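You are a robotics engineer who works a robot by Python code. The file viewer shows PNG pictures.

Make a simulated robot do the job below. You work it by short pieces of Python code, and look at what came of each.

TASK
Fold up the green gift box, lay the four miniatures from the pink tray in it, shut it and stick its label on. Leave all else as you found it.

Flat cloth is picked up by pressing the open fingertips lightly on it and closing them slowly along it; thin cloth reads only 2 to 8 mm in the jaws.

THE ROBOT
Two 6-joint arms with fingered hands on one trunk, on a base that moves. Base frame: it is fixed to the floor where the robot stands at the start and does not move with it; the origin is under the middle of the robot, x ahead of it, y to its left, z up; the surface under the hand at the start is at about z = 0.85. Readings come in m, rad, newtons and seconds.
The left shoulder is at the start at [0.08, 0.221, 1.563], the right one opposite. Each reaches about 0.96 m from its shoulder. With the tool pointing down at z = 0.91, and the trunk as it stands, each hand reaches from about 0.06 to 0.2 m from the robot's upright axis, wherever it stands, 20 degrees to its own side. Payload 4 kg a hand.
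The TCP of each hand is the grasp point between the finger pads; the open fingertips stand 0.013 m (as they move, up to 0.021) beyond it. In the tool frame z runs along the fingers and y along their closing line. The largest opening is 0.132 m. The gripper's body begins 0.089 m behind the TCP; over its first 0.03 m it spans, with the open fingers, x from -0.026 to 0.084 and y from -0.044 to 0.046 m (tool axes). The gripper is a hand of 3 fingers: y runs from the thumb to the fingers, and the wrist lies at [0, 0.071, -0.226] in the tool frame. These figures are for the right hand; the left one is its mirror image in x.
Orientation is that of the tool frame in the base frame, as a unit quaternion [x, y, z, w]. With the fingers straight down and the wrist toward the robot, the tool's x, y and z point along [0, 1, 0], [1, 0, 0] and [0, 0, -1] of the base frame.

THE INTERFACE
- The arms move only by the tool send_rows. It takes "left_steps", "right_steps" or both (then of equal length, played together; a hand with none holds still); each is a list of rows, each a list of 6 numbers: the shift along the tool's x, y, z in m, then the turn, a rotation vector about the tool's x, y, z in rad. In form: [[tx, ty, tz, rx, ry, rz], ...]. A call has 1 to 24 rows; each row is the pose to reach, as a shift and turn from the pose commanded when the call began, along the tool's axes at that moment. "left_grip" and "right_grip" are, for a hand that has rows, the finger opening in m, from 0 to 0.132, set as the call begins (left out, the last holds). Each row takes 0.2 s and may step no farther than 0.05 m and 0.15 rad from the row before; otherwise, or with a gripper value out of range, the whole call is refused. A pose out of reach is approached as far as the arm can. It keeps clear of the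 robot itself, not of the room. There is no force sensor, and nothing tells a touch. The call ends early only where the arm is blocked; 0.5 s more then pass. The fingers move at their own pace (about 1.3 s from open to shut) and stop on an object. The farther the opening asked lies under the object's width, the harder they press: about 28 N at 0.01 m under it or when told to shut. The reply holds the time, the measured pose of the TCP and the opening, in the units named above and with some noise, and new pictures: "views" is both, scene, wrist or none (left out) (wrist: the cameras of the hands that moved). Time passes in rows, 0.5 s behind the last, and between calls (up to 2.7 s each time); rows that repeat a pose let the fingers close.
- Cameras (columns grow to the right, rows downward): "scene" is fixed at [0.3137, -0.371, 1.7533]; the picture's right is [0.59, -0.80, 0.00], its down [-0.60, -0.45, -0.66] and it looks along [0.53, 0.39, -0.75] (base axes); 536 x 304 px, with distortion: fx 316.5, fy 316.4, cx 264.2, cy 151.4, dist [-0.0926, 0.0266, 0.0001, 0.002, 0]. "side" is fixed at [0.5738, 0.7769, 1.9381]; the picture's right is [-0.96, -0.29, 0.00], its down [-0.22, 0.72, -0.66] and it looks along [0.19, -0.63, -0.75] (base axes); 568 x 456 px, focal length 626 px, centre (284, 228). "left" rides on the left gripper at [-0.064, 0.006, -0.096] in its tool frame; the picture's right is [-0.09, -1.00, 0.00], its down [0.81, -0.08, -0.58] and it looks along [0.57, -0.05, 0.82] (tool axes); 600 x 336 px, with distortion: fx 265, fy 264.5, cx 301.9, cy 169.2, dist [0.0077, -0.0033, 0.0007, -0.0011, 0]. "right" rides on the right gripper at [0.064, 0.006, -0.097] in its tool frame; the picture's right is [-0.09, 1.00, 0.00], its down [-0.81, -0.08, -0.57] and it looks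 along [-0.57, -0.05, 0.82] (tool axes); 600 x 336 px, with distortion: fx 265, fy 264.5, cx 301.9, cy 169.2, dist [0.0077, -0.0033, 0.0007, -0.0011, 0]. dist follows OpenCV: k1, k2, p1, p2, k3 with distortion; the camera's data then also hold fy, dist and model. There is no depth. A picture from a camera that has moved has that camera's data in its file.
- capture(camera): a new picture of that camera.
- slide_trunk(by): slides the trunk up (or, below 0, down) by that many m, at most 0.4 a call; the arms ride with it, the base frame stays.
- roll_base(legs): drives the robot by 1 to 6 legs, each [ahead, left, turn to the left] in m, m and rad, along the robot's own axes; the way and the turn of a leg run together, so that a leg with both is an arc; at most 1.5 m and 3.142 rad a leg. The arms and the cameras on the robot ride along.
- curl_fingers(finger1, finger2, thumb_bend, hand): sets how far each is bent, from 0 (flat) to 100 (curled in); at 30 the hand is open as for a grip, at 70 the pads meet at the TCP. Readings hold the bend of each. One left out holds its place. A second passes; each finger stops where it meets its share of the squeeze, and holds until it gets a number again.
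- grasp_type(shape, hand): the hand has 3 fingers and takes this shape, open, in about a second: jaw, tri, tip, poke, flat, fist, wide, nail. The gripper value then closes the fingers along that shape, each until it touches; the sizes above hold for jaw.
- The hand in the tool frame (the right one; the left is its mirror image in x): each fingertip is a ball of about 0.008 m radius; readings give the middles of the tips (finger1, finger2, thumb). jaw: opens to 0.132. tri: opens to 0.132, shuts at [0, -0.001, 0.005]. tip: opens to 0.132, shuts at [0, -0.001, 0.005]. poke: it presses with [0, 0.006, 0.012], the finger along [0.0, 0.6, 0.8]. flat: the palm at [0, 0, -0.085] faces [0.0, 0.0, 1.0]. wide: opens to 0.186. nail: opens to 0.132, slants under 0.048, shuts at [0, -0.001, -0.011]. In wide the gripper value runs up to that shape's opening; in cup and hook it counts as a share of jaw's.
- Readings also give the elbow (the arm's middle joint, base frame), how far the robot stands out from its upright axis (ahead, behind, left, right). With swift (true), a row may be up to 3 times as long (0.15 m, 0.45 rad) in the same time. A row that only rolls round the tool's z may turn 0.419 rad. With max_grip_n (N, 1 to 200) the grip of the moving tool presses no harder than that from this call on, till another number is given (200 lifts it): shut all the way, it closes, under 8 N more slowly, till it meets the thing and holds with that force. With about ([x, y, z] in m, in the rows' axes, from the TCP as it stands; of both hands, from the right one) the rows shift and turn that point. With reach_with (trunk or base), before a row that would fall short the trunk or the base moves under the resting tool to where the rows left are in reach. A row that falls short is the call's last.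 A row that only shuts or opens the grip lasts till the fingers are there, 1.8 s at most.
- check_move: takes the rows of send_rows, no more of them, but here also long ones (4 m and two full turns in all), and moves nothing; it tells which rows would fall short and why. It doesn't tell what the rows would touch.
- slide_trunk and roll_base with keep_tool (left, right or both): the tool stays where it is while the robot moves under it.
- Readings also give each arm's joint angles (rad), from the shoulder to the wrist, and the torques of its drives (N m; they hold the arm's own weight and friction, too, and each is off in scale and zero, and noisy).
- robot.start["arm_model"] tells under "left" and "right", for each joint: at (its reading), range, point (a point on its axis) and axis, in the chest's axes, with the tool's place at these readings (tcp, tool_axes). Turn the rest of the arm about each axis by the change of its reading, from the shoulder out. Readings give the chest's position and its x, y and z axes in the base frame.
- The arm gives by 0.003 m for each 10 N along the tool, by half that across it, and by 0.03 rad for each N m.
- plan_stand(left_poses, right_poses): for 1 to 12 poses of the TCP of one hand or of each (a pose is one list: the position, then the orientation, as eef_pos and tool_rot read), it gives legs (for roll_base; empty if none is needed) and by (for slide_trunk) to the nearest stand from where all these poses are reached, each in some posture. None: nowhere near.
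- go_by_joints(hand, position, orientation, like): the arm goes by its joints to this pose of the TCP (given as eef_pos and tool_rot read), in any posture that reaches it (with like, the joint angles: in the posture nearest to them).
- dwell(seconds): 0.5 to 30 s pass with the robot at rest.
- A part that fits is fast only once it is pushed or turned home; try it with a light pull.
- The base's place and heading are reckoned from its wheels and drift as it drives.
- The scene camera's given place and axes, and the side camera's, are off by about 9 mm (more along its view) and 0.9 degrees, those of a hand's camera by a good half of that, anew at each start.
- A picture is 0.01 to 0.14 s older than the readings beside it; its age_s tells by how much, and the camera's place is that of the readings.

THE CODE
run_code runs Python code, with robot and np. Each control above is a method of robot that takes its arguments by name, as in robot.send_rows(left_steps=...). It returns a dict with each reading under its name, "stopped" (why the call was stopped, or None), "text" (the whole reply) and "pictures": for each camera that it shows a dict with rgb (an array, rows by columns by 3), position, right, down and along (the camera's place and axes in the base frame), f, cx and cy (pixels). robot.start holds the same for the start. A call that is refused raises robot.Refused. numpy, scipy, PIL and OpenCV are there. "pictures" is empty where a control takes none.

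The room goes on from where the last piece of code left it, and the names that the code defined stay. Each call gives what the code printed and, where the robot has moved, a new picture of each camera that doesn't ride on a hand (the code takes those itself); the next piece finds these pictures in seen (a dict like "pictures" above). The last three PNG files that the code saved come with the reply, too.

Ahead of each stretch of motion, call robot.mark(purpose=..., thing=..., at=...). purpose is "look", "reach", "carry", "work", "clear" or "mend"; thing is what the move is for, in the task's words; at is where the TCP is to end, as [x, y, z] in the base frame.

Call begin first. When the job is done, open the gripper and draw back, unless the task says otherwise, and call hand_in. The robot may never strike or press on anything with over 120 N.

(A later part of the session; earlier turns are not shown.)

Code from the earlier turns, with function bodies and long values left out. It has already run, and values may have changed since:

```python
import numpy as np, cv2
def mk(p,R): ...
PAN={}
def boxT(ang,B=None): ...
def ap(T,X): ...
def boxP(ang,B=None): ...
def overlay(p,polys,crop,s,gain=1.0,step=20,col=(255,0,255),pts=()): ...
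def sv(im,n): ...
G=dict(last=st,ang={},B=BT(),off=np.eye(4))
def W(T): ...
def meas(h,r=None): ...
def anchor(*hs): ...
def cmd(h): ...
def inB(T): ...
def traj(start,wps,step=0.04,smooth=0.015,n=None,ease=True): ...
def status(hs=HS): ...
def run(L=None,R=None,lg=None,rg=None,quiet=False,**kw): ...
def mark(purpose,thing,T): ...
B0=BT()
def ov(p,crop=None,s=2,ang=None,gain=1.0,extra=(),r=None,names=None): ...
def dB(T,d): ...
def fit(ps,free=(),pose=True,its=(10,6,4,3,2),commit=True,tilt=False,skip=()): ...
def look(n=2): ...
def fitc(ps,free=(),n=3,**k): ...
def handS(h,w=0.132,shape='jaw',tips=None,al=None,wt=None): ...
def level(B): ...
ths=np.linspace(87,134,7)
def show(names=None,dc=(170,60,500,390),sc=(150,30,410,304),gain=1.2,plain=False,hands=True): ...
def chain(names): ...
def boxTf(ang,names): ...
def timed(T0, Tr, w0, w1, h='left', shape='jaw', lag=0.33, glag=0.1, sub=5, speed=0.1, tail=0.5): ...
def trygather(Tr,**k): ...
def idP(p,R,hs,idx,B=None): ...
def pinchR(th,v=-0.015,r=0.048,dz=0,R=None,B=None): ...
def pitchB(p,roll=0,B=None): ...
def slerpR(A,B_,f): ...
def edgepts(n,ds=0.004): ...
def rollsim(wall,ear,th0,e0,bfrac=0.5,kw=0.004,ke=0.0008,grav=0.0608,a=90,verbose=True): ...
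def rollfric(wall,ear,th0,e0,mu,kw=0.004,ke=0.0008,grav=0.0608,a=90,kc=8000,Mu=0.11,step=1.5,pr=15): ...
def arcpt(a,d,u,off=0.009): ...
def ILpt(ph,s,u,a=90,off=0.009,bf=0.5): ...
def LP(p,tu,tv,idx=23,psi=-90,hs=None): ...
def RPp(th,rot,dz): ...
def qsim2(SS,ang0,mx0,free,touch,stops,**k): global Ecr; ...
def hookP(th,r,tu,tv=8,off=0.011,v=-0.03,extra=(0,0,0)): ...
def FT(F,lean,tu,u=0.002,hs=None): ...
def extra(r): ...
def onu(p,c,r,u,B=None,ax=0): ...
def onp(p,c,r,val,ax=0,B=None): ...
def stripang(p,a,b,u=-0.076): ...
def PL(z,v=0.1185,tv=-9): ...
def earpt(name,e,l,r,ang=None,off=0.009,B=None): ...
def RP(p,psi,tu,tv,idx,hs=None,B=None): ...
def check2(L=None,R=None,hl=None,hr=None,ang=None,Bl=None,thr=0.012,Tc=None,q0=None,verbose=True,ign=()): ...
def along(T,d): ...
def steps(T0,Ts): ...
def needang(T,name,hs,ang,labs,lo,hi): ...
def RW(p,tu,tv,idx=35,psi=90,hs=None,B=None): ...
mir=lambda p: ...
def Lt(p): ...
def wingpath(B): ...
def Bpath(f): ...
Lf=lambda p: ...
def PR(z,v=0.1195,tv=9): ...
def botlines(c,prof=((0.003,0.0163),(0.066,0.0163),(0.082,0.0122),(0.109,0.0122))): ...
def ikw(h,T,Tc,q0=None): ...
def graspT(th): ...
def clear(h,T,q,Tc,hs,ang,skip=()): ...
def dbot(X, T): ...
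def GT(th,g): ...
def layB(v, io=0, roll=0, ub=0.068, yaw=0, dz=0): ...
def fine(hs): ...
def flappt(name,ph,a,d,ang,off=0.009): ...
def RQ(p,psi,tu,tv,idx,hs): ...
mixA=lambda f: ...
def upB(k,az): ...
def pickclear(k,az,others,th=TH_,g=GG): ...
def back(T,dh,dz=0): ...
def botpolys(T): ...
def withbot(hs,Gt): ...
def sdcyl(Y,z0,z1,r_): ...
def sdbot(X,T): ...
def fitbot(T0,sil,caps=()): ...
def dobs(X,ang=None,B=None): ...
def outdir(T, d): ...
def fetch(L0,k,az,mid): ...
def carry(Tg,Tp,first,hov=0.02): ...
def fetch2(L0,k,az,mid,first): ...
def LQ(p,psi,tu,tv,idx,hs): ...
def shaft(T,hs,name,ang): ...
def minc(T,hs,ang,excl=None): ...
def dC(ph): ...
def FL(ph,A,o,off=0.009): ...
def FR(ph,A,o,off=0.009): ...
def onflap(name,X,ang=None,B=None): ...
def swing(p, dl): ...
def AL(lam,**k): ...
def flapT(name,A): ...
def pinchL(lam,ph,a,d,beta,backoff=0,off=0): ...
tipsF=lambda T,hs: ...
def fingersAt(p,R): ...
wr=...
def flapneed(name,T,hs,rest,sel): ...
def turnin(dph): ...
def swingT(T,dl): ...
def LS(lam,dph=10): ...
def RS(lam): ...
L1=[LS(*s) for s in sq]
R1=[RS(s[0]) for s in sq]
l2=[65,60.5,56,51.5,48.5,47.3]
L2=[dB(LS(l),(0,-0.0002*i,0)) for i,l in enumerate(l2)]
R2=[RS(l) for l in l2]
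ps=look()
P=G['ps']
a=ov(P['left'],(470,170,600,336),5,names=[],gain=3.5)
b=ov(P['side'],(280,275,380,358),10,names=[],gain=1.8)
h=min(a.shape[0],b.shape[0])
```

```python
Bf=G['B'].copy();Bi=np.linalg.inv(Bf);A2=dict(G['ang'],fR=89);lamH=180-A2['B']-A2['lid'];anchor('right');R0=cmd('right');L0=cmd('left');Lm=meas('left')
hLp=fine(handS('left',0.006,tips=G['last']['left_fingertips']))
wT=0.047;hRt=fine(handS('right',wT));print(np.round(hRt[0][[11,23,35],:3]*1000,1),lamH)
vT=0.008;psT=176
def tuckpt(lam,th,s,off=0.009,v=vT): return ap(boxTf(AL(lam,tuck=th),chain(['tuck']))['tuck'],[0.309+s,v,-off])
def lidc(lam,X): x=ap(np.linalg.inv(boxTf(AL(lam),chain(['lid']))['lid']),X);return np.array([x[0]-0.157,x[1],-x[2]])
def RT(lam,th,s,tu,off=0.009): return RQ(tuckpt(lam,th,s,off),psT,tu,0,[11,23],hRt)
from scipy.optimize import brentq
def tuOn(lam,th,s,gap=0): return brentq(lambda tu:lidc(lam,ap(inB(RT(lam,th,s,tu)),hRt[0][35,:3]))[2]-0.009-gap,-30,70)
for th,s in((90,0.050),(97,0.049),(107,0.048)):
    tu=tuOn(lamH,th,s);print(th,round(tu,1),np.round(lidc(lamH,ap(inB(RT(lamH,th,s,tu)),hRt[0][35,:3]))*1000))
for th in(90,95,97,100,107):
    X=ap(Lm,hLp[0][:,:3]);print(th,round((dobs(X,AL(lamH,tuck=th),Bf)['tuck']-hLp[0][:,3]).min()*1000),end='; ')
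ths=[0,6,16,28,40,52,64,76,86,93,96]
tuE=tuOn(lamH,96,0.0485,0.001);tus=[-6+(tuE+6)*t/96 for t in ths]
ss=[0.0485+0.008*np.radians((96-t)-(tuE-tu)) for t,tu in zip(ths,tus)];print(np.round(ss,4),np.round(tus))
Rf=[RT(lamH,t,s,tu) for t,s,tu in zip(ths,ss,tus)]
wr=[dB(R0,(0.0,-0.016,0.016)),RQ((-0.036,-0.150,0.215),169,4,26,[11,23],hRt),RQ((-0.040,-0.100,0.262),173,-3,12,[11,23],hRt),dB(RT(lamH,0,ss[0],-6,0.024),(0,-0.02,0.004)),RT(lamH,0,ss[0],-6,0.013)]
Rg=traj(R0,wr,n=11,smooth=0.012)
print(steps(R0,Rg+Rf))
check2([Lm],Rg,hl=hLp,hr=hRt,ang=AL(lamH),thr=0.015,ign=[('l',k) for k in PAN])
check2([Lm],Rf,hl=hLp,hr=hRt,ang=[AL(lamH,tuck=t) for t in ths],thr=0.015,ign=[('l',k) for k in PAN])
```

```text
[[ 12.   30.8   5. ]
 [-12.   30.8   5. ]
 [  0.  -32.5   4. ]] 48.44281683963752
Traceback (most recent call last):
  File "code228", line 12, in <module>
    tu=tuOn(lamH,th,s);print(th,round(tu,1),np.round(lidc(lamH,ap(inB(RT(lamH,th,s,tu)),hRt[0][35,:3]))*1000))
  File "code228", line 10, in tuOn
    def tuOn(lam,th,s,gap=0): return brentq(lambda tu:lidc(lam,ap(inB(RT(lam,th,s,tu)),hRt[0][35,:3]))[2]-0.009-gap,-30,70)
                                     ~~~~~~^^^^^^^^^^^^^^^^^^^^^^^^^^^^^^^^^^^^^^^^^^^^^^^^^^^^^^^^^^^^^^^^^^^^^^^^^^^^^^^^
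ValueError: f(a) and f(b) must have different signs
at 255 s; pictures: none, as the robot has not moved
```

```python
def tuOn(lam,th,s,gap=0): return brentq(lambda tu:lidc(lam,ap(inB(RT(lam,th,s,tu)),hRt[0][35,:3]))[2]-0.009-gap,-30,90-lam)
for th,s in((90,0.050),(97,0.049),(107,0.048)):
    tu=tuOn(lamH,th,s);print(th,round(tu,1),np.round(lidc(lamH,ap(inB(RT(lamH,th,s,tu)),hRt[0][35,:3]))*1000))
for th in(90,95,97,100,107):
    X=ap(Lm,hLp[0][:,:3]);print(th,round((dobs(X,AL(lamH,tuck=th),Bf)['tuck']-hLp[0][:,3]).min()*1000),end='; ')
ths=[0,6,16,28,40,52,64,76,86,93,96]
tuE=tuOn(lamH,96,0.0485,0.001);tus=[-6+(tuE+6)*t/96 for t in ths]
ss=[0.0485+0.008*np.radians((96-t)-(tuE-tu)) for t,tu in zip(ths,tus)];print(np.round(ss,4),np.round(tus))
Rf=[RT(lamH,t,s,tu) for t,s,tu in zip(ths,ss,tus)]
wr=[dB(R0,(0.0,-0.016,0.016)),RQ((-0.036,-0.150,0.215),169,4,26,[11,23],hRt),RQ((-0.040,-0.100,0.262),173,-3,12,[11,23],hRt),dB(RT(lamH,0,ss[0],-6,0.024),(0,-0.02,0.004)),RT(lamH,0,ss[0],-6,0.013)]
Rg=traj(R0,wr,n=11,smooth=0.012)
print(steps(R0,Rg+Rf))
check2([Lm],Rg,hl=hLp,hr=hRt,ang=AL(lamH),thr=0.015,ign=[('l',k) for k in PAN])
check2([Lm],Rf,hl=hLp,hr=hRt,ang=[AL(lamH,tuck=t) for t in ths],thr=0.015,ign=[('l',k) for k in PAN])
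for T,t in zip(Rf,ths):
    X=ap(T,hRt[0][:24,:3]);d=dobs(X,AL(lamH,tuck=t),Bf)['tuck']-hRt[0][:24,3];print(t,np.round(d[[4,5,6,7,8,9,10,11]]*1000),tipsF(T,hRt))
```

```text
90 19.7 [138.   4.   9.]
97 19.0 [132.   4.   9.]
107 16.2 [120.   4.   9.]
90 14; 95 8; 97 7; 100 4; 107 0; [0.0583 0.0576 0.0566 0.0554 0.0542 0.053  0.0518 0.0505 0.0495 0.0488 0.0485] [-6. -4. -2.  2.  5.  8. 11. 15. 17. 19. 20.]
(np.float64(0.0315), 0.094)
n 11 jointmargin {'left': (0.7, 3, 0), 'right': (0.23, 4, 8)} maxdq {'left': 0.0, 'right': 0.16} qend {'left': [0.16, -0.4, 1.54, 2.16, -1.0, -0.67], 'right': [-0.72, 0.48, 1.75, -0.41, -1.76, -2.56]}
   r f1-tuck 3@10 ; r f2-tuck 5@10 ; r f2-fR 9@0 ; LR - 112@10,th,f2
n 11 jointmargin {'left': (0.7, 3, 0), 'right': (0.24, 4, 0)} maxdq {'left': 0.0, 'right': 0.06} qend {'left': [0.16, -0.4, 1.54, 2.16, -1.0, -0.67], 'right': [-0.89, 0.16, 1.87, -0.79, -1.32, -2.28]}
   r f1-tuck -1@0 ; r f2-tuck -0@10 ; r th-lid 0@8 ; r th-tuck 3@7 ; LR - 38@10,th,f2
0 [37. 28. 18.  8.  5.  3.  1. -1.] [[-56.0, -4.0, 243.0], [-54.0, 20.0, 243.0], [8.0, 4.0, 237.0]]
6 [38. 29. 19.  9.  6.  4.  2. -1.] [[-60.0, -4.0, 239.0], [-59.0, 20.0, 239.0], [4.0, 4.0, 235.0]]
16 [39. 30. 20. 11.  8.  5.  3. -0.] [[-67.0, -4.0, 231.0], [-65.0, 20.0, 231.0], [-3.0, 4.0, 230.0]]
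28 [42. 33. 23. 13. 10.  7.  3. -0.] [[-73.0, -4.0, 221.0], [-71.0, 20.0, 221.0], [-9.0, 4.0, 224.0]]
40 [44. 35. 25. 16. 12.  8.  4. -0.] [[-76.0, -4.0, 210.0], [-74.0, 20.0, 210.0], [-12.0, 4.0, 216.0]]
52 [47. 38. 28. 18. 14.  9.  5. -0.] [[-77.0, -4.0, 199.0], [-76.0, 20.0, 199.0], [-14.0, 4.0, 209.0]]
64 [50. 41. 30. 20. 15. 10.  5.  0.] [[-76.0, -4.0, 188.0], [-74.0, 20.0, 188.0], [-13.0, 4.0, 202.0]]
76 [52. 42. 32. 21. 16. 11.  6.  0.] [[-73.0, -4.0, 178.0], [-71.0, 20.0, 178.0], [-11.0, 4.0, 195.0]]
86 [52. 43. 32. 22. 17. 11.  6.  0.] [[-68.0, -4.0, 170.0], [-67.0, 20.0, 170.0], [-8.0, 4.0, 190.0]]
93 [52. 43. 32. 22. 17. 11.  6.  0.] [[-65.0, -4.0, 165.0], [-63.0, 20.0, 166.0], [-5.0, 4.0, 187.0]]
96 [52. 43. 32. 22. 17. 12.  6.  0.] [[-63.0, -4.0, 163.0], [-62.0, 20.0, 164.0], [-3.0, 4.0, 186.0]]
at 255 s; pictures: none, as the robot has not moved
```

```python
psT=179.5
ths=[0,6,16,28,40,52,64,76,87,96,100]
tuE=tuOn(lamH,100,0.0485,0.0003);tus=[-6,-4,0,6,12,17,21,23,23,21,tuE]
ss=[0.0485+0.008*np.radians((100-t)-(tuE-tu)) for t,tu in zip(ths,tus)];print(np.round(ss,4),np.round(tus))
Rf=[RT(lamH,t,s,tu) for t,s,tu in zip(ths,ss,tus)]
wr=[dB(R0,(0.0,-0.016,0.016)),RQ((-0.036,-0.150,0.215),170,4,26,[11,23],hRt),RQ((-0.040,-0.100,0.262),175,-3,12,[11,23],hRt),dB(RT(lamH,0,ss[0],-6,0.024),(0,-0.02,0.004)),RT(lamH,0,ss[0],-6,0.014)]
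Rg=traj(R0,wr,n=11,smooth=0.012)
print(steps(R0,Rg+Rf))
check2([Lm],Rg+Rf,hl=hLp,hr=hRt,ang=[AL(lamH)]*11+[AL(lamH,tuck=t) for t in ths],thr=0.015,ign=[('l',k) for k in PAN])
mark('reach','tuck of the lid of the green gift box',Rg[-1])
r=run(R=Rg,rg=wT)
ps=look();fitc(ps,('F','lid','fR','fL','tuck'),n=2);show(gain=1.3)
print('lam',180-G['ang']['B']-G['ang']['lid'],G['last']['left_bend'],G['last']['right_fingertips'])
Tt=boxT(G['ang'],G['B'])['tuck'];print(np.round((ap(np.linalg.inv(Tt),ap(meas('right'),G['last']['right_fingertips']))-[0.309,0,0])*1000,1))
```

```text
[0.0591 0.0585 0.0577 0.0568 0.056  0.055  0.0539 0.0525 0.051  0.0494 0.0485] [-6. -4.  0.  6. 12. 17. 21. 23. 23. 21. 18.]
(np.float64(0.0319), 0.105)
n 22 jointmargin {'left': (0.7, 3, 0), 'right': (0.24, 4, 8)} maxdq {'left': 0.0, 'right': 0.15} qend {'left': [0.16, -0.4, 1.54, 2.16, -1.0, -0.67], 'right': [-0.87, 0.17, 1.86, -0.73, -1.3, -2.36]}
   r f1-tuck -0@11 ; r f2-tuck -0@21 ; r th-lid 0@21 ; r th-tuck 3@18 ; r f2-fR 10@0 ; LR - 36@21,th,f2
right t 258.7 pos [-20.3   9.9 247.6] err [ 0.1  2.2 -0.9] rot [ 0.1 -0.2  0. ] w 0.0456 tips [[-52.7, -2.5, 245.0], [-52.4, 22.6, 245.0], [11.2, 9.5, 239.4]] q [-0.73  0.47  1.77 -0.38 -1.75 -2.59] tq [ 0.98 15.81  5.84 -0.27  0.21 -0.01]
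fit: shift [-24.9  97.7   0. ] rot [0.  0.  1.9] {'F': (85.9, 75), 'lid': (41.5, 85), 'fR': (87.1, 64), 'fL': (92.5, 73), 'tuck': (0.4, 57)} med 0.29 591
fit: shift [-24.9  97.6   0. ] rot [0.   0.   1.91] {'F': (85.8, 75), 'lid': (41.5, 85), 'fR': (87.2, 63), 'fL': (92.4, 73), 'tuck': (0.4, 57)} med 0.29 591
lam 48.07664774475249 [66.0, 65.0, 76.0] [[0.0127, 0.0318, 0.0058], [-0.0124, 0.0317, 0.0058], [0.0001, -0.0322, 0.005]]
[[ 58.2  -1.1 -14. ]
 [ 57.9  24.  -14.3]
 [ 11.   10.9 -57.4]]
at 259 s; pictures: scene, side, a.png, b.png
```

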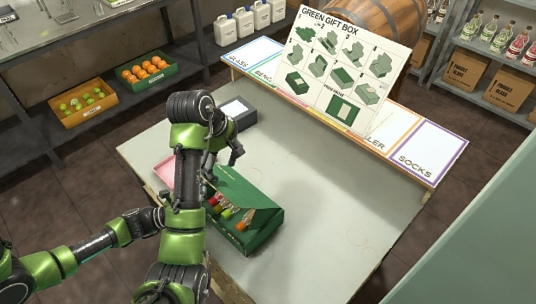

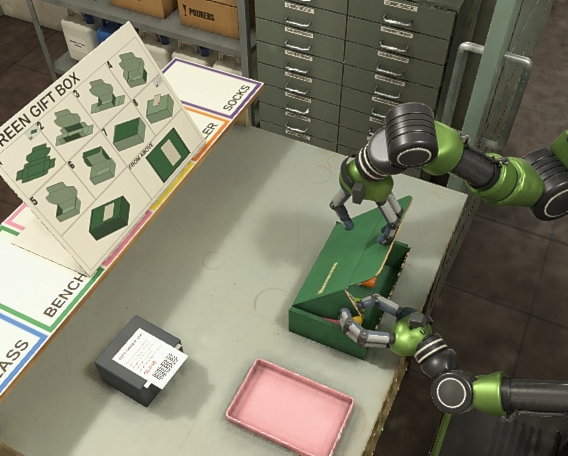

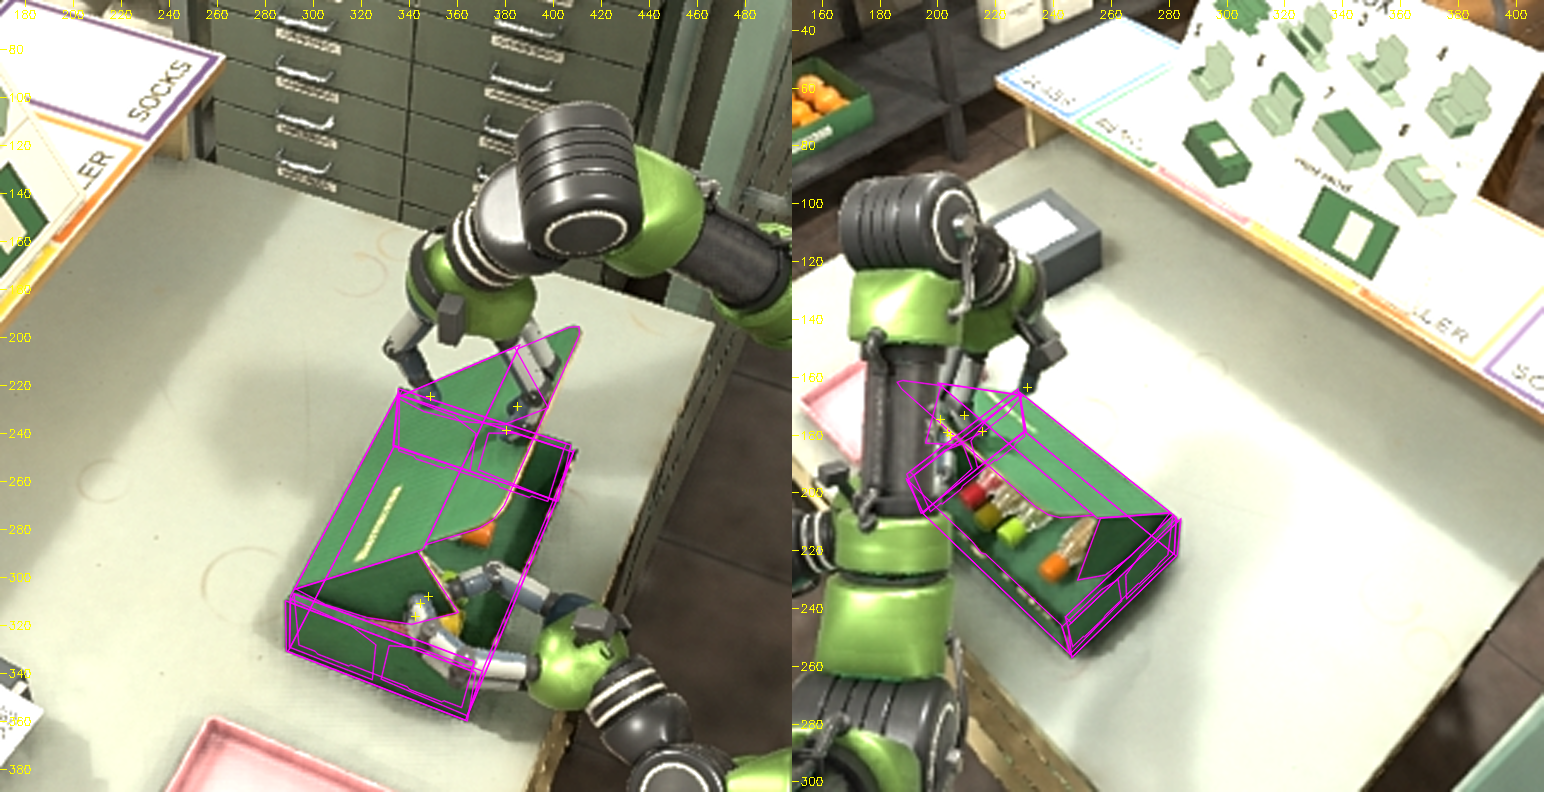

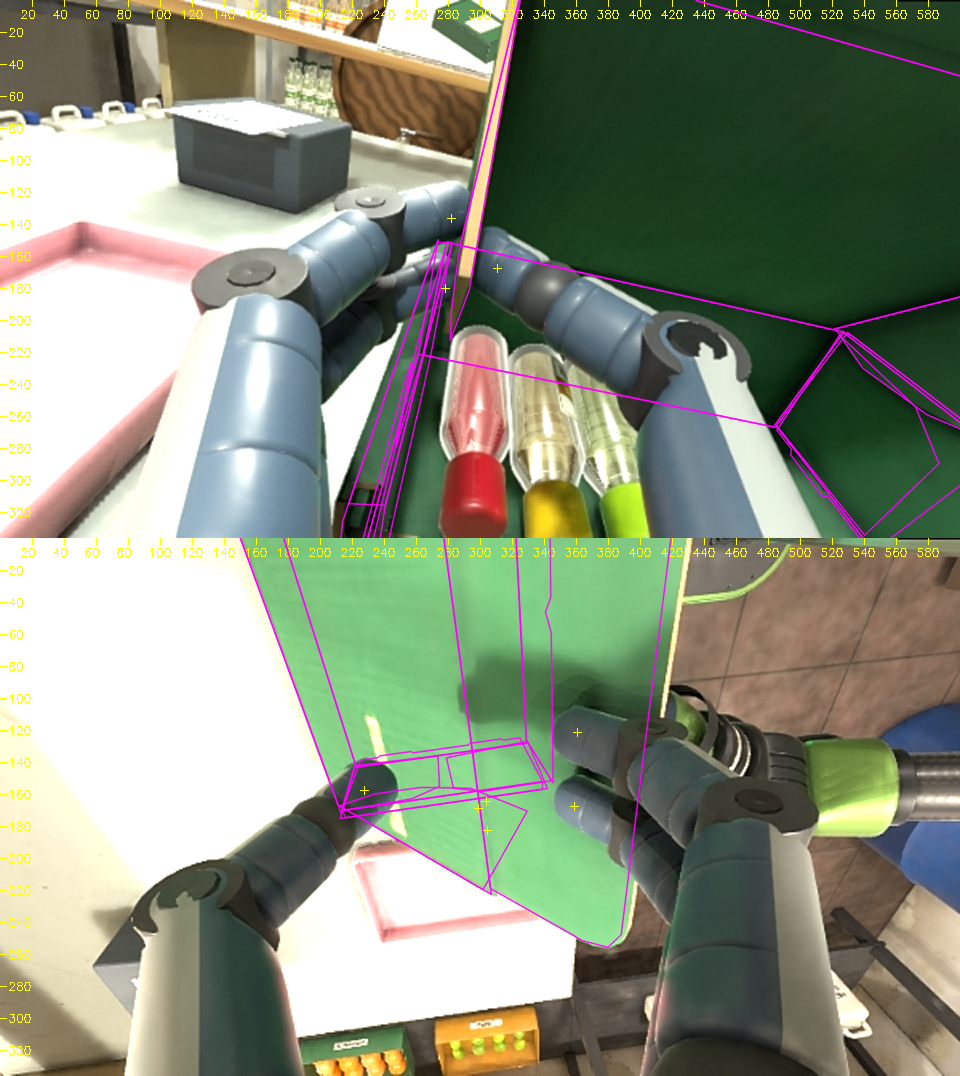

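```python
mark('work','tuck of the lid of the green gift box',Rf[-1])
r=run(R=Rf);status(('left',))
G['ang'].update(tuck=100)
ps=look();fitc(ps,('F','lid','fR','fL','tuck'),n=3);fit(ps,('lid','tuck'),tilt=True,commit=False);show(gain=1.3)
def report():
    lam=180-G['ang']['B']-G['ang']['lid'];Ts=boxT(G['ang'],G['B']);X=ap(meas('right'),G['last']['right_fingertips'])
    print('lam',round(lam,1),'fingers on tuck',np.round((ap(np.linalg.inv(Ts['tuck']),X[:2])-[0.309,0,0])*1000,1).tolist(),'thumb on lid',np.round((ap(np.linalg.inv(Ts['lid']),X[2])-[0.157,0,0])*1000,1),'tuck tip',np.round(ap(inB(Ts['tuck']),[0.381,0,0])*1000,1),'F top',np.round(ap(inB(Ts['F']),[-0.1575,0,0])*1000,1))
report();print(np.round(onflap('fL',ap(meas('left'),G['last']['left_fingertips']))*1000,1).tolist())
```

```text
right t 261.6 pos [-33.5   9.7 174.5] err [-1.2  0.6 -0.8] rot [0.1 0.2 0.2] w 0.0469 tips [[-64.3, -2.4, 158.4], [-62.9, 22.4, 159.4], [-1.3, 9.4, 179.8]] q [-0.88  0.16  1.87 -0.74 -1.3  -2.35] tq [ 1.23 11.96  5.02 -0.7   0.91  0.09]
left t 261.6 pos [-29.6  97.7 120.6] err [-0.6  1.1  1.4] rot [-0.1 -0.   0.3] w 0.0098 tips [[-28.2, 114.8, 130.5], [-24.9, 114.8, 106.7], [-30.6, 100.5, 120.1]] q [ 0.16 -0.4   1.55  2.16 -1.   -0.68] tq [ 0.07  0.42  7.64  0.24 -1.25 -0.17]
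fit: shift [-29.1  91.9   0. ] rot [ 0.    0.   -1.03] {'F': (85.7, 100), 'lid': (42.4, 65), 'fR': (86.1, 52), 'fL': (88.9, 72), 'tuck': (101.1, 106)} med 0.38 612
fit: shift [-29.2  91.9   0. ] rot [ 0.    0.   -1.19] {'F': (85.8, 100), 'lid': (42.4, 65), 'fR': (85.9, 51), 'fL': (89.0, 72), 'tuck': (101.3, 108)} med 0.37 615
fit: shift [-29.2  91.9   0. ] rot [ 0.   0.  -1.2] {'F': (85.8, 100), 'lid': (42.4, 65), 'fR': (86.0, 51), 'fL': (89.0, 72), 'tuck': (101.3, 110)} med 0.35 616
fit: shift [-29.4  92.5   1.4] rot [ 0.24 -0.19 -0.95] {'lid': (42.4, 65), 'tuck': (102.0, 108)} med 0.3 613
lam 47.1 fingers on tuck [[46.4, -0.1, -8.8], [45.6, 24.7, -9.4]] thumb on lid [124.9  15.2 -12.9] tuck tip [-67.7  -0.  132.5] F top [-84.3  -0.   79.8]
[[110.9, 44.6, 6.7], [91.2, 58.4, 6.6], [104.3, 52.6, -7.9]]
at 262 s; pictures: scene, side, a.png, b.png
```

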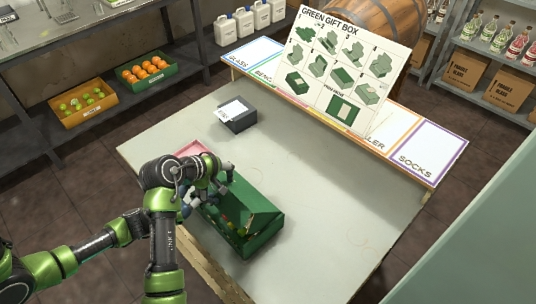

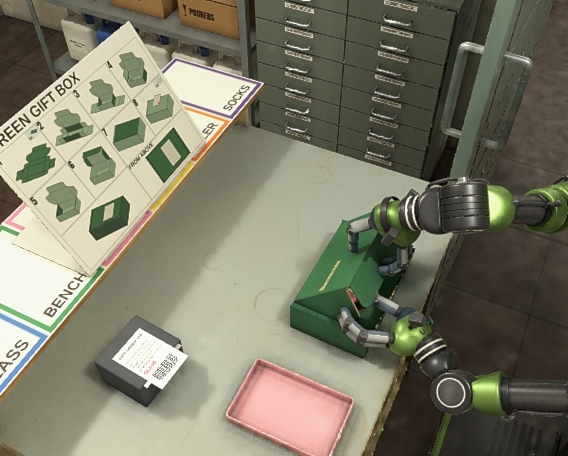

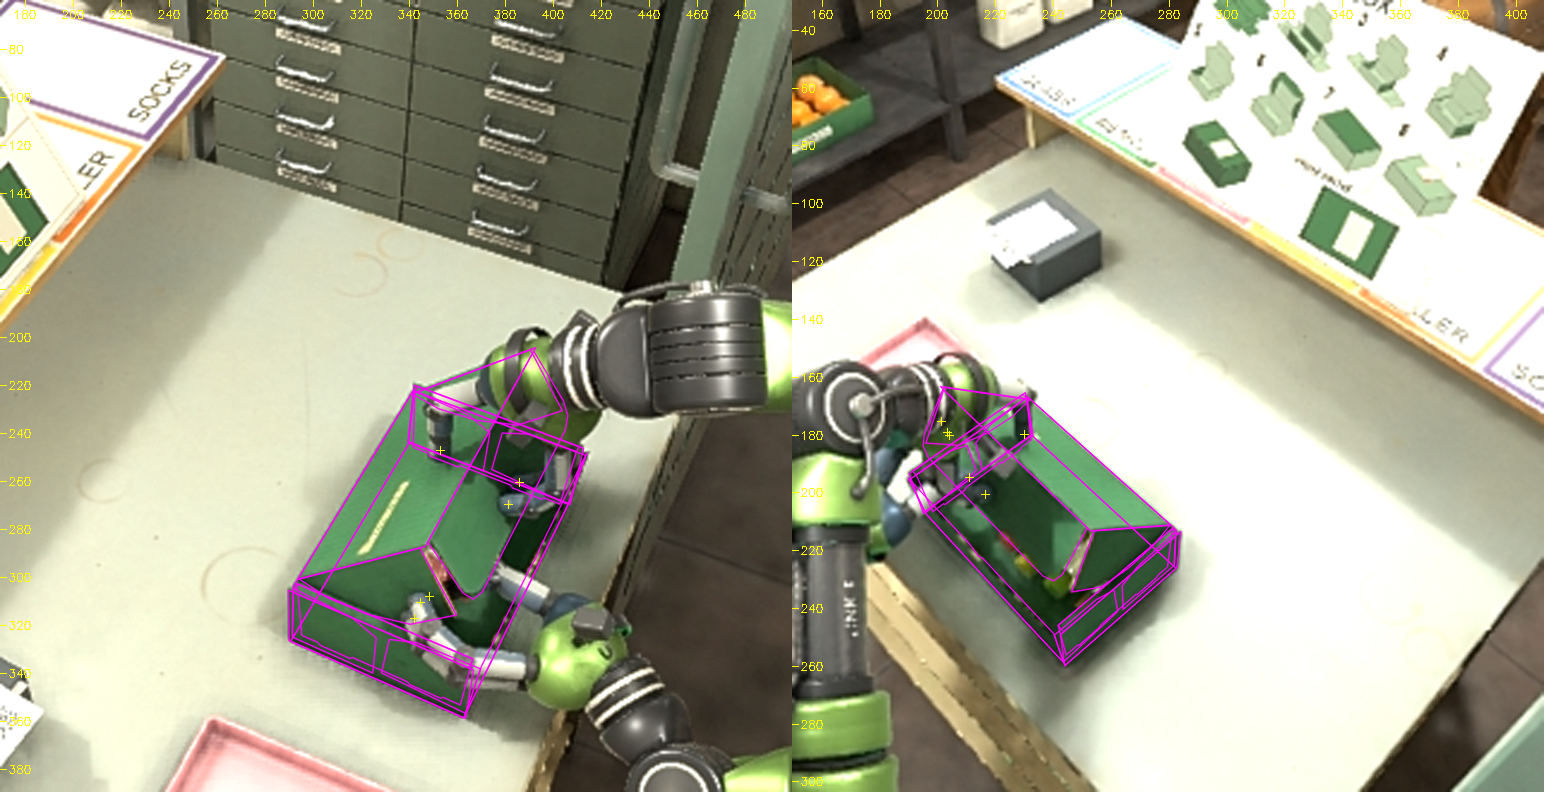

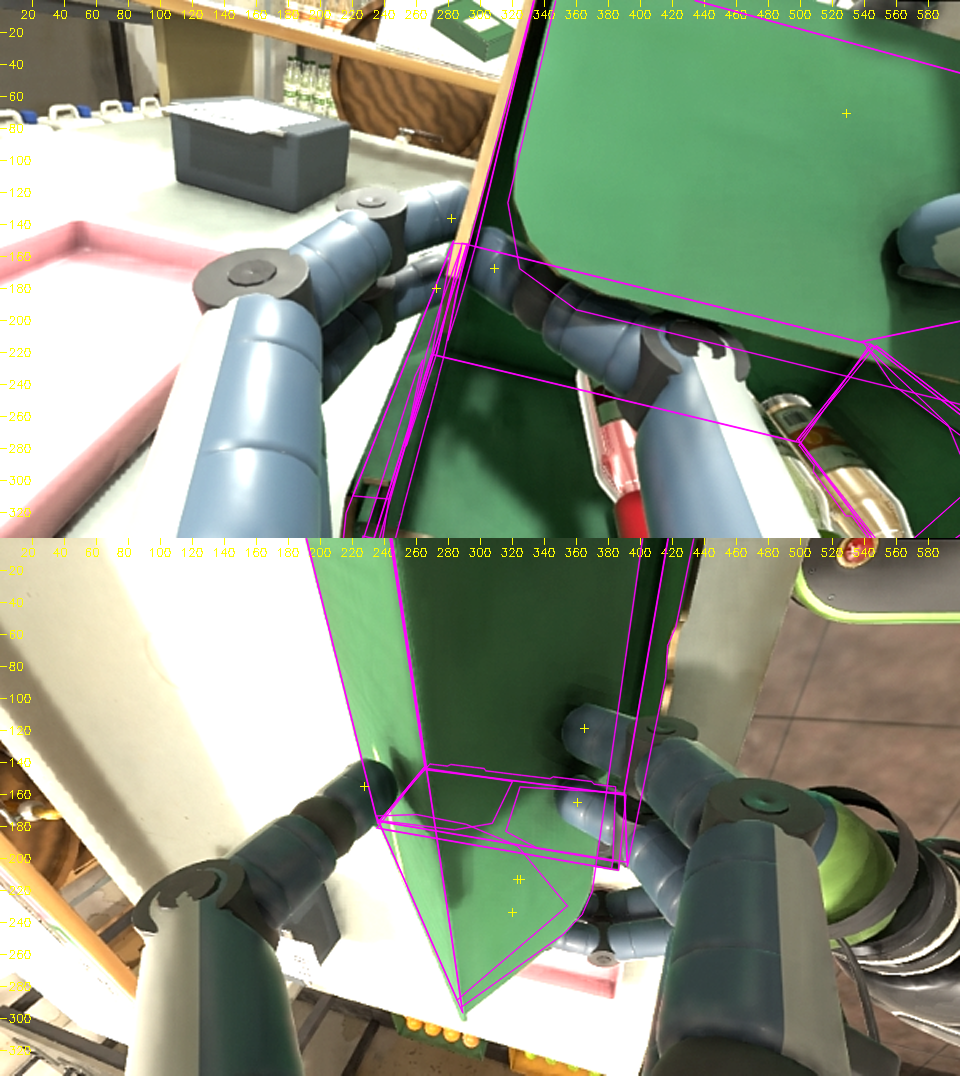

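```python
ps=look(3);fitc(ps,('F','lid','fR','fL','tuck'),n=2);report()
Bf=G['B'].copy();Bi=np.linalg.inv(Bf);A2=dict(G['ang']);lamH=180-A2['B']-A2['lid'];anchor();R0=cmd('right');L0=cmd('left')
hRt=fine(handS('right',wT,tips=G['last']['right_fingertips']));hL45=fine(handS('left',0.045))
vT=float(ap(inB(R0),hRt[0][[11,23],:3]).mean(0)[1]);Rm_=inB(R0)[:3,:3]
print('vT',vT,'yaw',np.degrees(np.arctan2(Rm_[1,1],Rm_[0,1])),'tu',np.degrees(np.arcsin(Rm_[0,2])))
for th in(101,104,107):
    X=ap(L0,hLp[0][:,:3]);print(th,round((dobs(X,AL(lamH,tuck=th),Bf)['tuck']-hLp[0][:,3]).min()*1000,1),end='; ')
Lw=[L0,dB(along(L0,-0.018),(0,0.001,-0.002)),dB(along(L0,-0.045),(0,0.004,-0.001)),dB(along(L0,-0.07),(0,0.012,0.002)),dB(along(L0,-0.083),(0,0.028,0.006)),dB(along(L0,-0.086),(0,0.040,0.010))]
check2(Lw,[R0],hl=hL45,hr=hRt,ang=dict(A2,fL=87),thr=0.02,ign=[('r',k) for k in PAN])
sv(np.vstack([ov(G['ps']['left'],s=1.6,names=[],gain=1.5),ov(G['ps']['right'],s=1.6,names=[],gain=1.5)]),'b.png')
```

```text
fit: shift [-29.2  91.9   0. ] rot [ 0.    0.   -1.13] {'F': (85.7, 100), 'lid': (42.4, 65), 'fR': (86.0, 51), 'fL': (89.0, 72), 'tuck': (101.3, 109)} med 0.38 613
fit: shift [-29.2  91.9   0. ] rot [ 0.    0.   -1.13] {'F': (85.7, 100), 'lid': (42.4, 65), 'fR': (86.0, 51), 'fL': (89.0, 72), 'tuck': (101.2, 108)} med 0.37 613
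lam 47.2 fingers on tuck [[46.5, -0.0, -8.7], [45.7, 24.8, -9.3]] thumb on lid [124.9  15.1 -12.8] tuck tip [-67.8  -0.  132.7] F top [-84.5  -0.   79.8]
vT 0.012386989814784803 yaw -177.38187633775533 tu 18.211647633408205
101 1.0; 104 -0.7; 107 -2.0; n 6 jointmargin {'left': (0.6, 1, 4), 'right': (0.65, 5, 5)} maxdq {'left': 0.16, 'right': 0.0} qend {'left': [0.55, -0.55, 1.61, 1.94, -1.34, -0.57], 'right': [-0.87, 0.17, 1.85, -0.73, -1.3, -2.36]}
   l th-tuck -1@0 ; l f2-fL 7@0 ; l f1-fL 9@1 ; l f2-SL 10@2 ; l f2-TL 10@2 ; l f2-F 11@0 ; l f2-IL 13@2 ; l f2-eFL 13@0 ; LR - 25@0,th,f2
at 262 s; pictures: b.png
```

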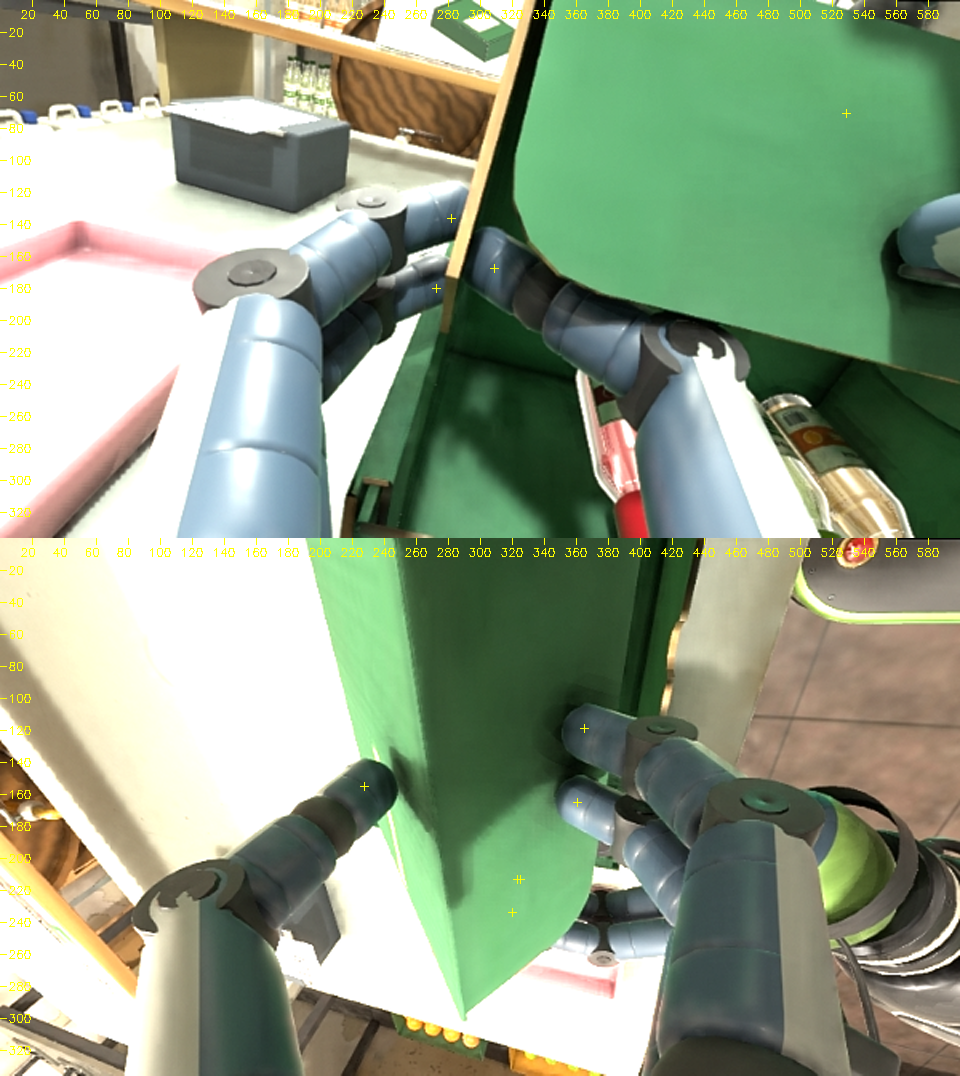

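```python
Lw=[dB(along(L0,-0.015),(0,0.001,-0.003)),dB(along(L0,-0.042),(0,0.004,-0.002)),dB(along(L0,-0.068),(0,0.012,0.001)),dB(along(L0,-0.083),(0,0.028,0.006)),dB(along(L0,-0.086),(0,0.040,0.010))]
mark('clear','left flap of the lid of the green gift box',Lw[-1])
r=run(L=[L0],lg=0.034,quiet=True);print(r['left_width'],r['left_fingertips'])
if r['left_width']>0.025:
    r=run(L=Lw)
status(('right',))
G['ang'].update(fL=87)
ps=look();fitc(ps,('F','lid','fR','fL','tuck'),n=3);report();show(gain=1.3)
```

```text
0.0335 [[-0.0125, 0.025, 0.0051], [0.0117, 0.0264, 0.0053], [0.0, -0.0253, 0.0039]]
left t 264.3 pos [-83.3 102.3 112.4] err [ 31.9 -30.7  -5.6] rot [ 0.1 -0.1 -0.2] w 0.0338 tips [[-82.2, 129.0, 121.9], [-78.8, 125.9, 97.9], [-76.9, 76.9, 116.8]] q [ 0.24 -0.51  1.57  2.14 -1.1  -0.71] tq [ 0.72 -1.69  6.63  0.57 -0.8  -0.13]
right t 264.3 pos [-29.4  13.5 174.3] err [ 0.3 -0.2 -0.2] rot [ 0.  -0.2 -0.1] w 0.0463 tips [[-56.7, 0.0, 159.6], [-57.4, 24.6, 159.1], [3.2, 16.0, 181.0]] q [-0.88  0.16  1.87 -0.74 -1.3  -2.35] tq [ 1.29 10.95  6.34 -0.69  0.59 -0.08]
fit: shift [-28.4  91.8   0. ] rot [ 0.    0.   -1.32] {'F': (86.3, 122), 'lid': (40.8, 85), 'fR': (86.7, 65), 'fL': (88.1, 89), 'tuck': (103.4, 118)} med 0.41 748
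fit: shift [-28.5  91.8   0. ] rot [ 0.    0.   -1.33] {'F': (86.5, 121), 'lid': (40.8, 85), 'fR': (86.7, 65), 'fL': (88.1, 89), 'tuck': (103.5, 118)} med 0.41 746
fit: shift [-28.5  91.8   0. ] rot [ 0.    0.   -1.33] {'F': (86.4, 121), 'lid': (40.8, 85), 'fR': (86.7, 65), 'fL': (88.1, 90), 'tuck': (103.4, 118)} med 0.4 745
lam 48.7 fingers on tuck [[48.2, -0.1, -8.9], [49.0, 24.5, -9.2]] thumb on lid [126.   16.1 -10.2] tuck tip [-64.  -0. 135.] F top [-83.5   0.   79.8]
at 264 s; pictures: scene, side, a.png, b.png
```

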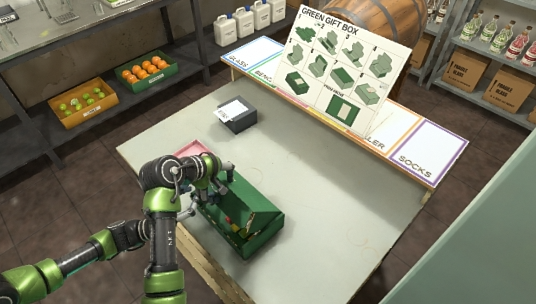

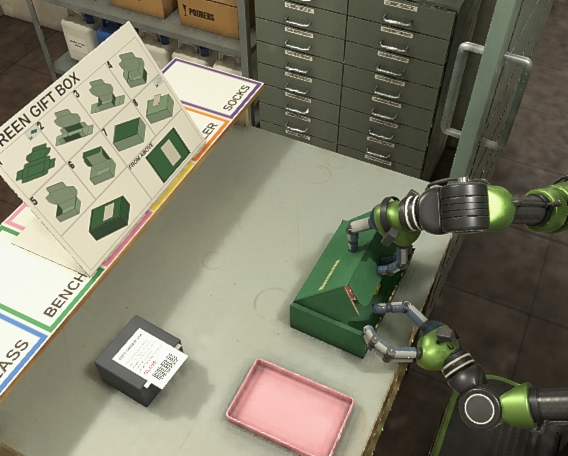

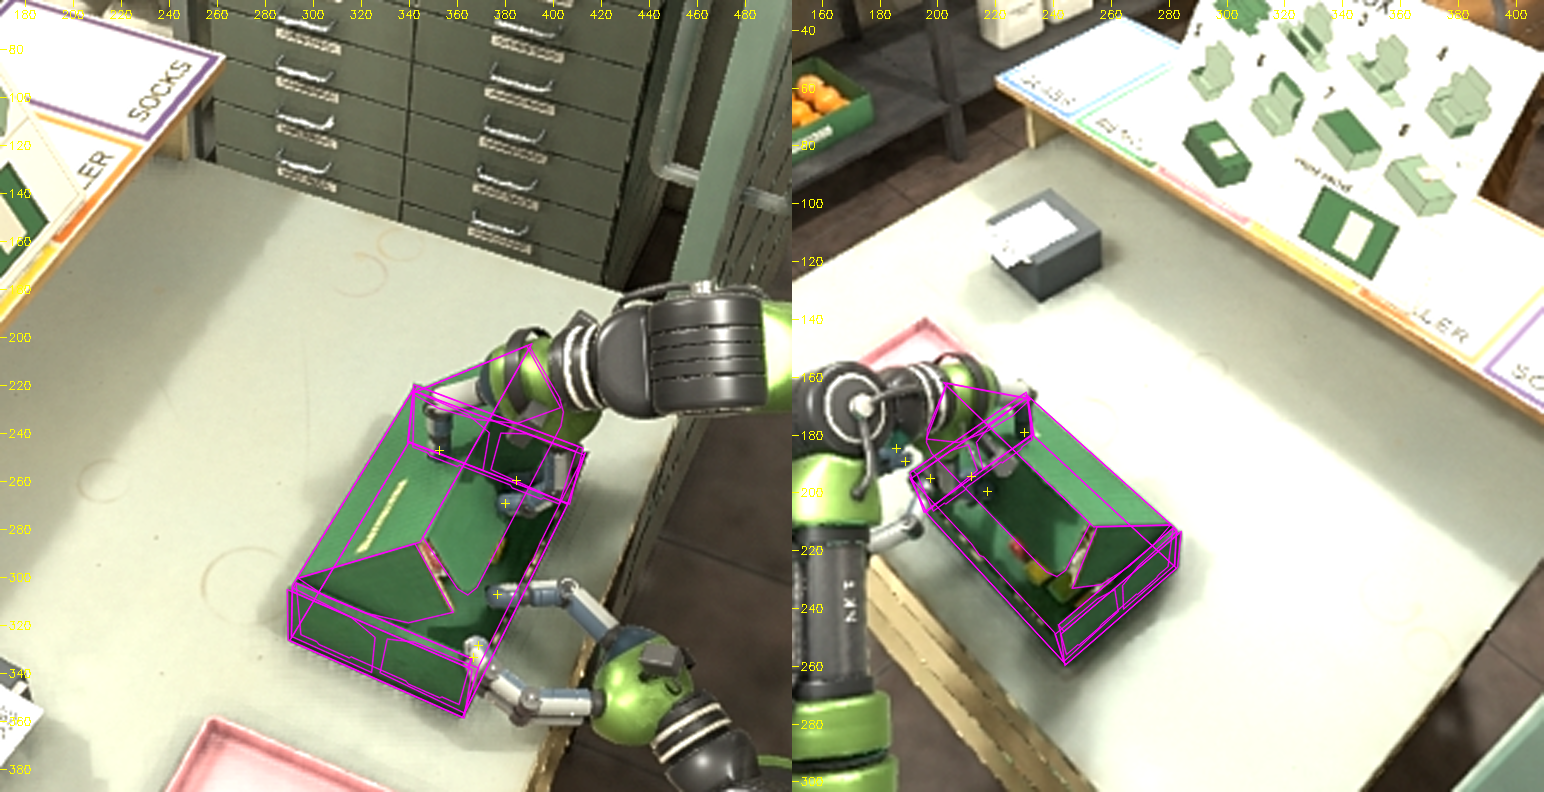

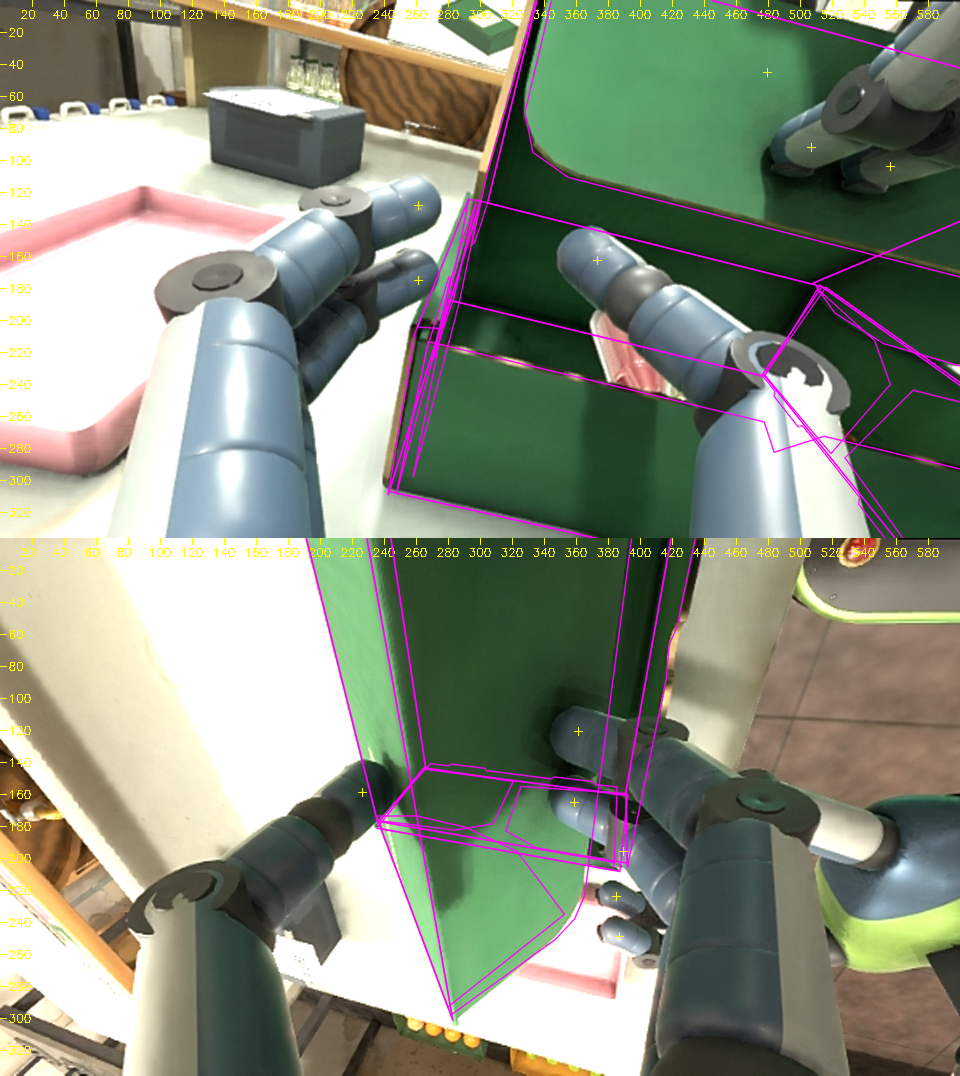

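```python
print(r['text']);print({k:v for k,v in r.items() if k not in('text','pictures') and not k.startswith(('left_','right_'))})
print(np.round(inB(W(mk(r['left_elbow'],np.eye(3))))[:3,3],3))
```

```text
time: 264.3
left_eef_pos: [0.6041, 0.1259, 0.9616]
left_tool_rot: [-0.021, 0.652, -0.084, 0.753]
left_width: 0.0338
left_shape: wide
left_bend: [60.0, 60.0, 60.0]
left_fingertips: [[-0.0125, 0.025, 0.0051], [0.0119, 0.025, 0.0046], [0.0, -0.0261, 0.0045]]
left_joint angles: [0.237, -0.506, 0.0, 1.573, 2.143, -1.1, -0.709]
left_joint torques: [0.72, -1.69, -0.83, 6.63, 0.57, -0.8, -0.13]
left_elbow: [0.1126, 0.1885, 1.1187]
left hand out of reach, approached as far as the arm can: row 3 (row 3: the arm would meet the robot's body; short by 0.016 m and 0.0 rad)
right_eef_pos: [0.6414, 0.029, 1.0235]
right_tool_rot: [-0.65, 0.743, -0.119, 0.107]
right_width: 0.0463
right_shape: jaw
right_bend: [56.0, 56.0, 56.0]
right_fingertips: [[0.0123, 0.0311, 0.0051], [-0.0123, 0.0309, 0.0058], [-0.001, -0.0331, 0.004]]
right_joint angles: [-0.885, 0.162, 0.0, 1.866, -0.737, -1.3, -2.351]
right_joint torques: [1.29, 10.95, 0.03, 6.34, -0.69, 0.59, -0.08]
right_elbow: [0.2628, -0.1688, 1.099]
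left joints allow a turn about the tool's z of: [0.0, -0.873]
trunk travel left (down, up): [-0.715, 0.125]
robot x, y, heading: [0.1432, -0.0053, -0.144]
stands out: [0.54, 0.29, 0.32, 0.321]
chest position: [0.1451, -0.0036, 1.4624]
chest axes: [[0.9886, -0.1506, -0.0006], [0.1506, 0.9886, -0.0007], [0.0007, 0.0006, 1.0]]
{'stopped': None, 'time': 264.3, 'left hand out of reach, approached as far as the arm can': "row 3 (row 3: the arm would meet the robot's body; short by 0.016 m and 0.0 rad)", "left joints allow a turn about the tool's z of": [0.0, -0.873], 'trunk travel left (down, up)': [-0.715, 0.125], 'robot x, y, heading': [0.1432, -0.0053, -0.144], 'stands out': [0.54, 0.29, 0.32, 0.321], 'chest position': [0.1451, -0.0036, 1.4624], 'chest axes': [[0.9886, -0.1506, -0.0006], [0.1506, 0.9886, -0.0007], [0.0007, 0.0006, 1.0]]}
[-0.579  0.075  0.27 ]
at 264 s; pictures: none, as the robot has not moved
```

```python
anchor('left');P=G['ps']
LC=np.array([(0.289,0.380,0.073),(0.296,0.457,0.073),(0.181,0.467,0.073),(0.176,0.390,0.073)]);LW=ap(B0,LC)
def ovp(p,polys,crop,s,gain=1.0,pts=()): return overlay(p,polys,crop,s,gain,pts=list(pts))
a=ovp(P['side'],[],(85,305,200,415),7,0.9,LW);b=ovp(P['scene'],[],(205,85,270,147),770/62,0.8,LW);h=min(a.shape[0],b.shape[0]);sv(np.hstack([a[:h],b[:h]]),'a.png')
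sv(ovp(P['left'],[],(115,40,240,125),11,0.8,LW),'b.png')
a=ovp(P['scene'],[],(280,55,400,140),9,0.8);b=ovp(P['side'],[],(80,110,210,250),765/140,1.0);h=min(a.shape[0],b.shape[0]);sv(np.hstack([a[:h],b[:h]]),'c.png')
```

```text
at 264 s; pictures: a.png, b.png, c.png
```

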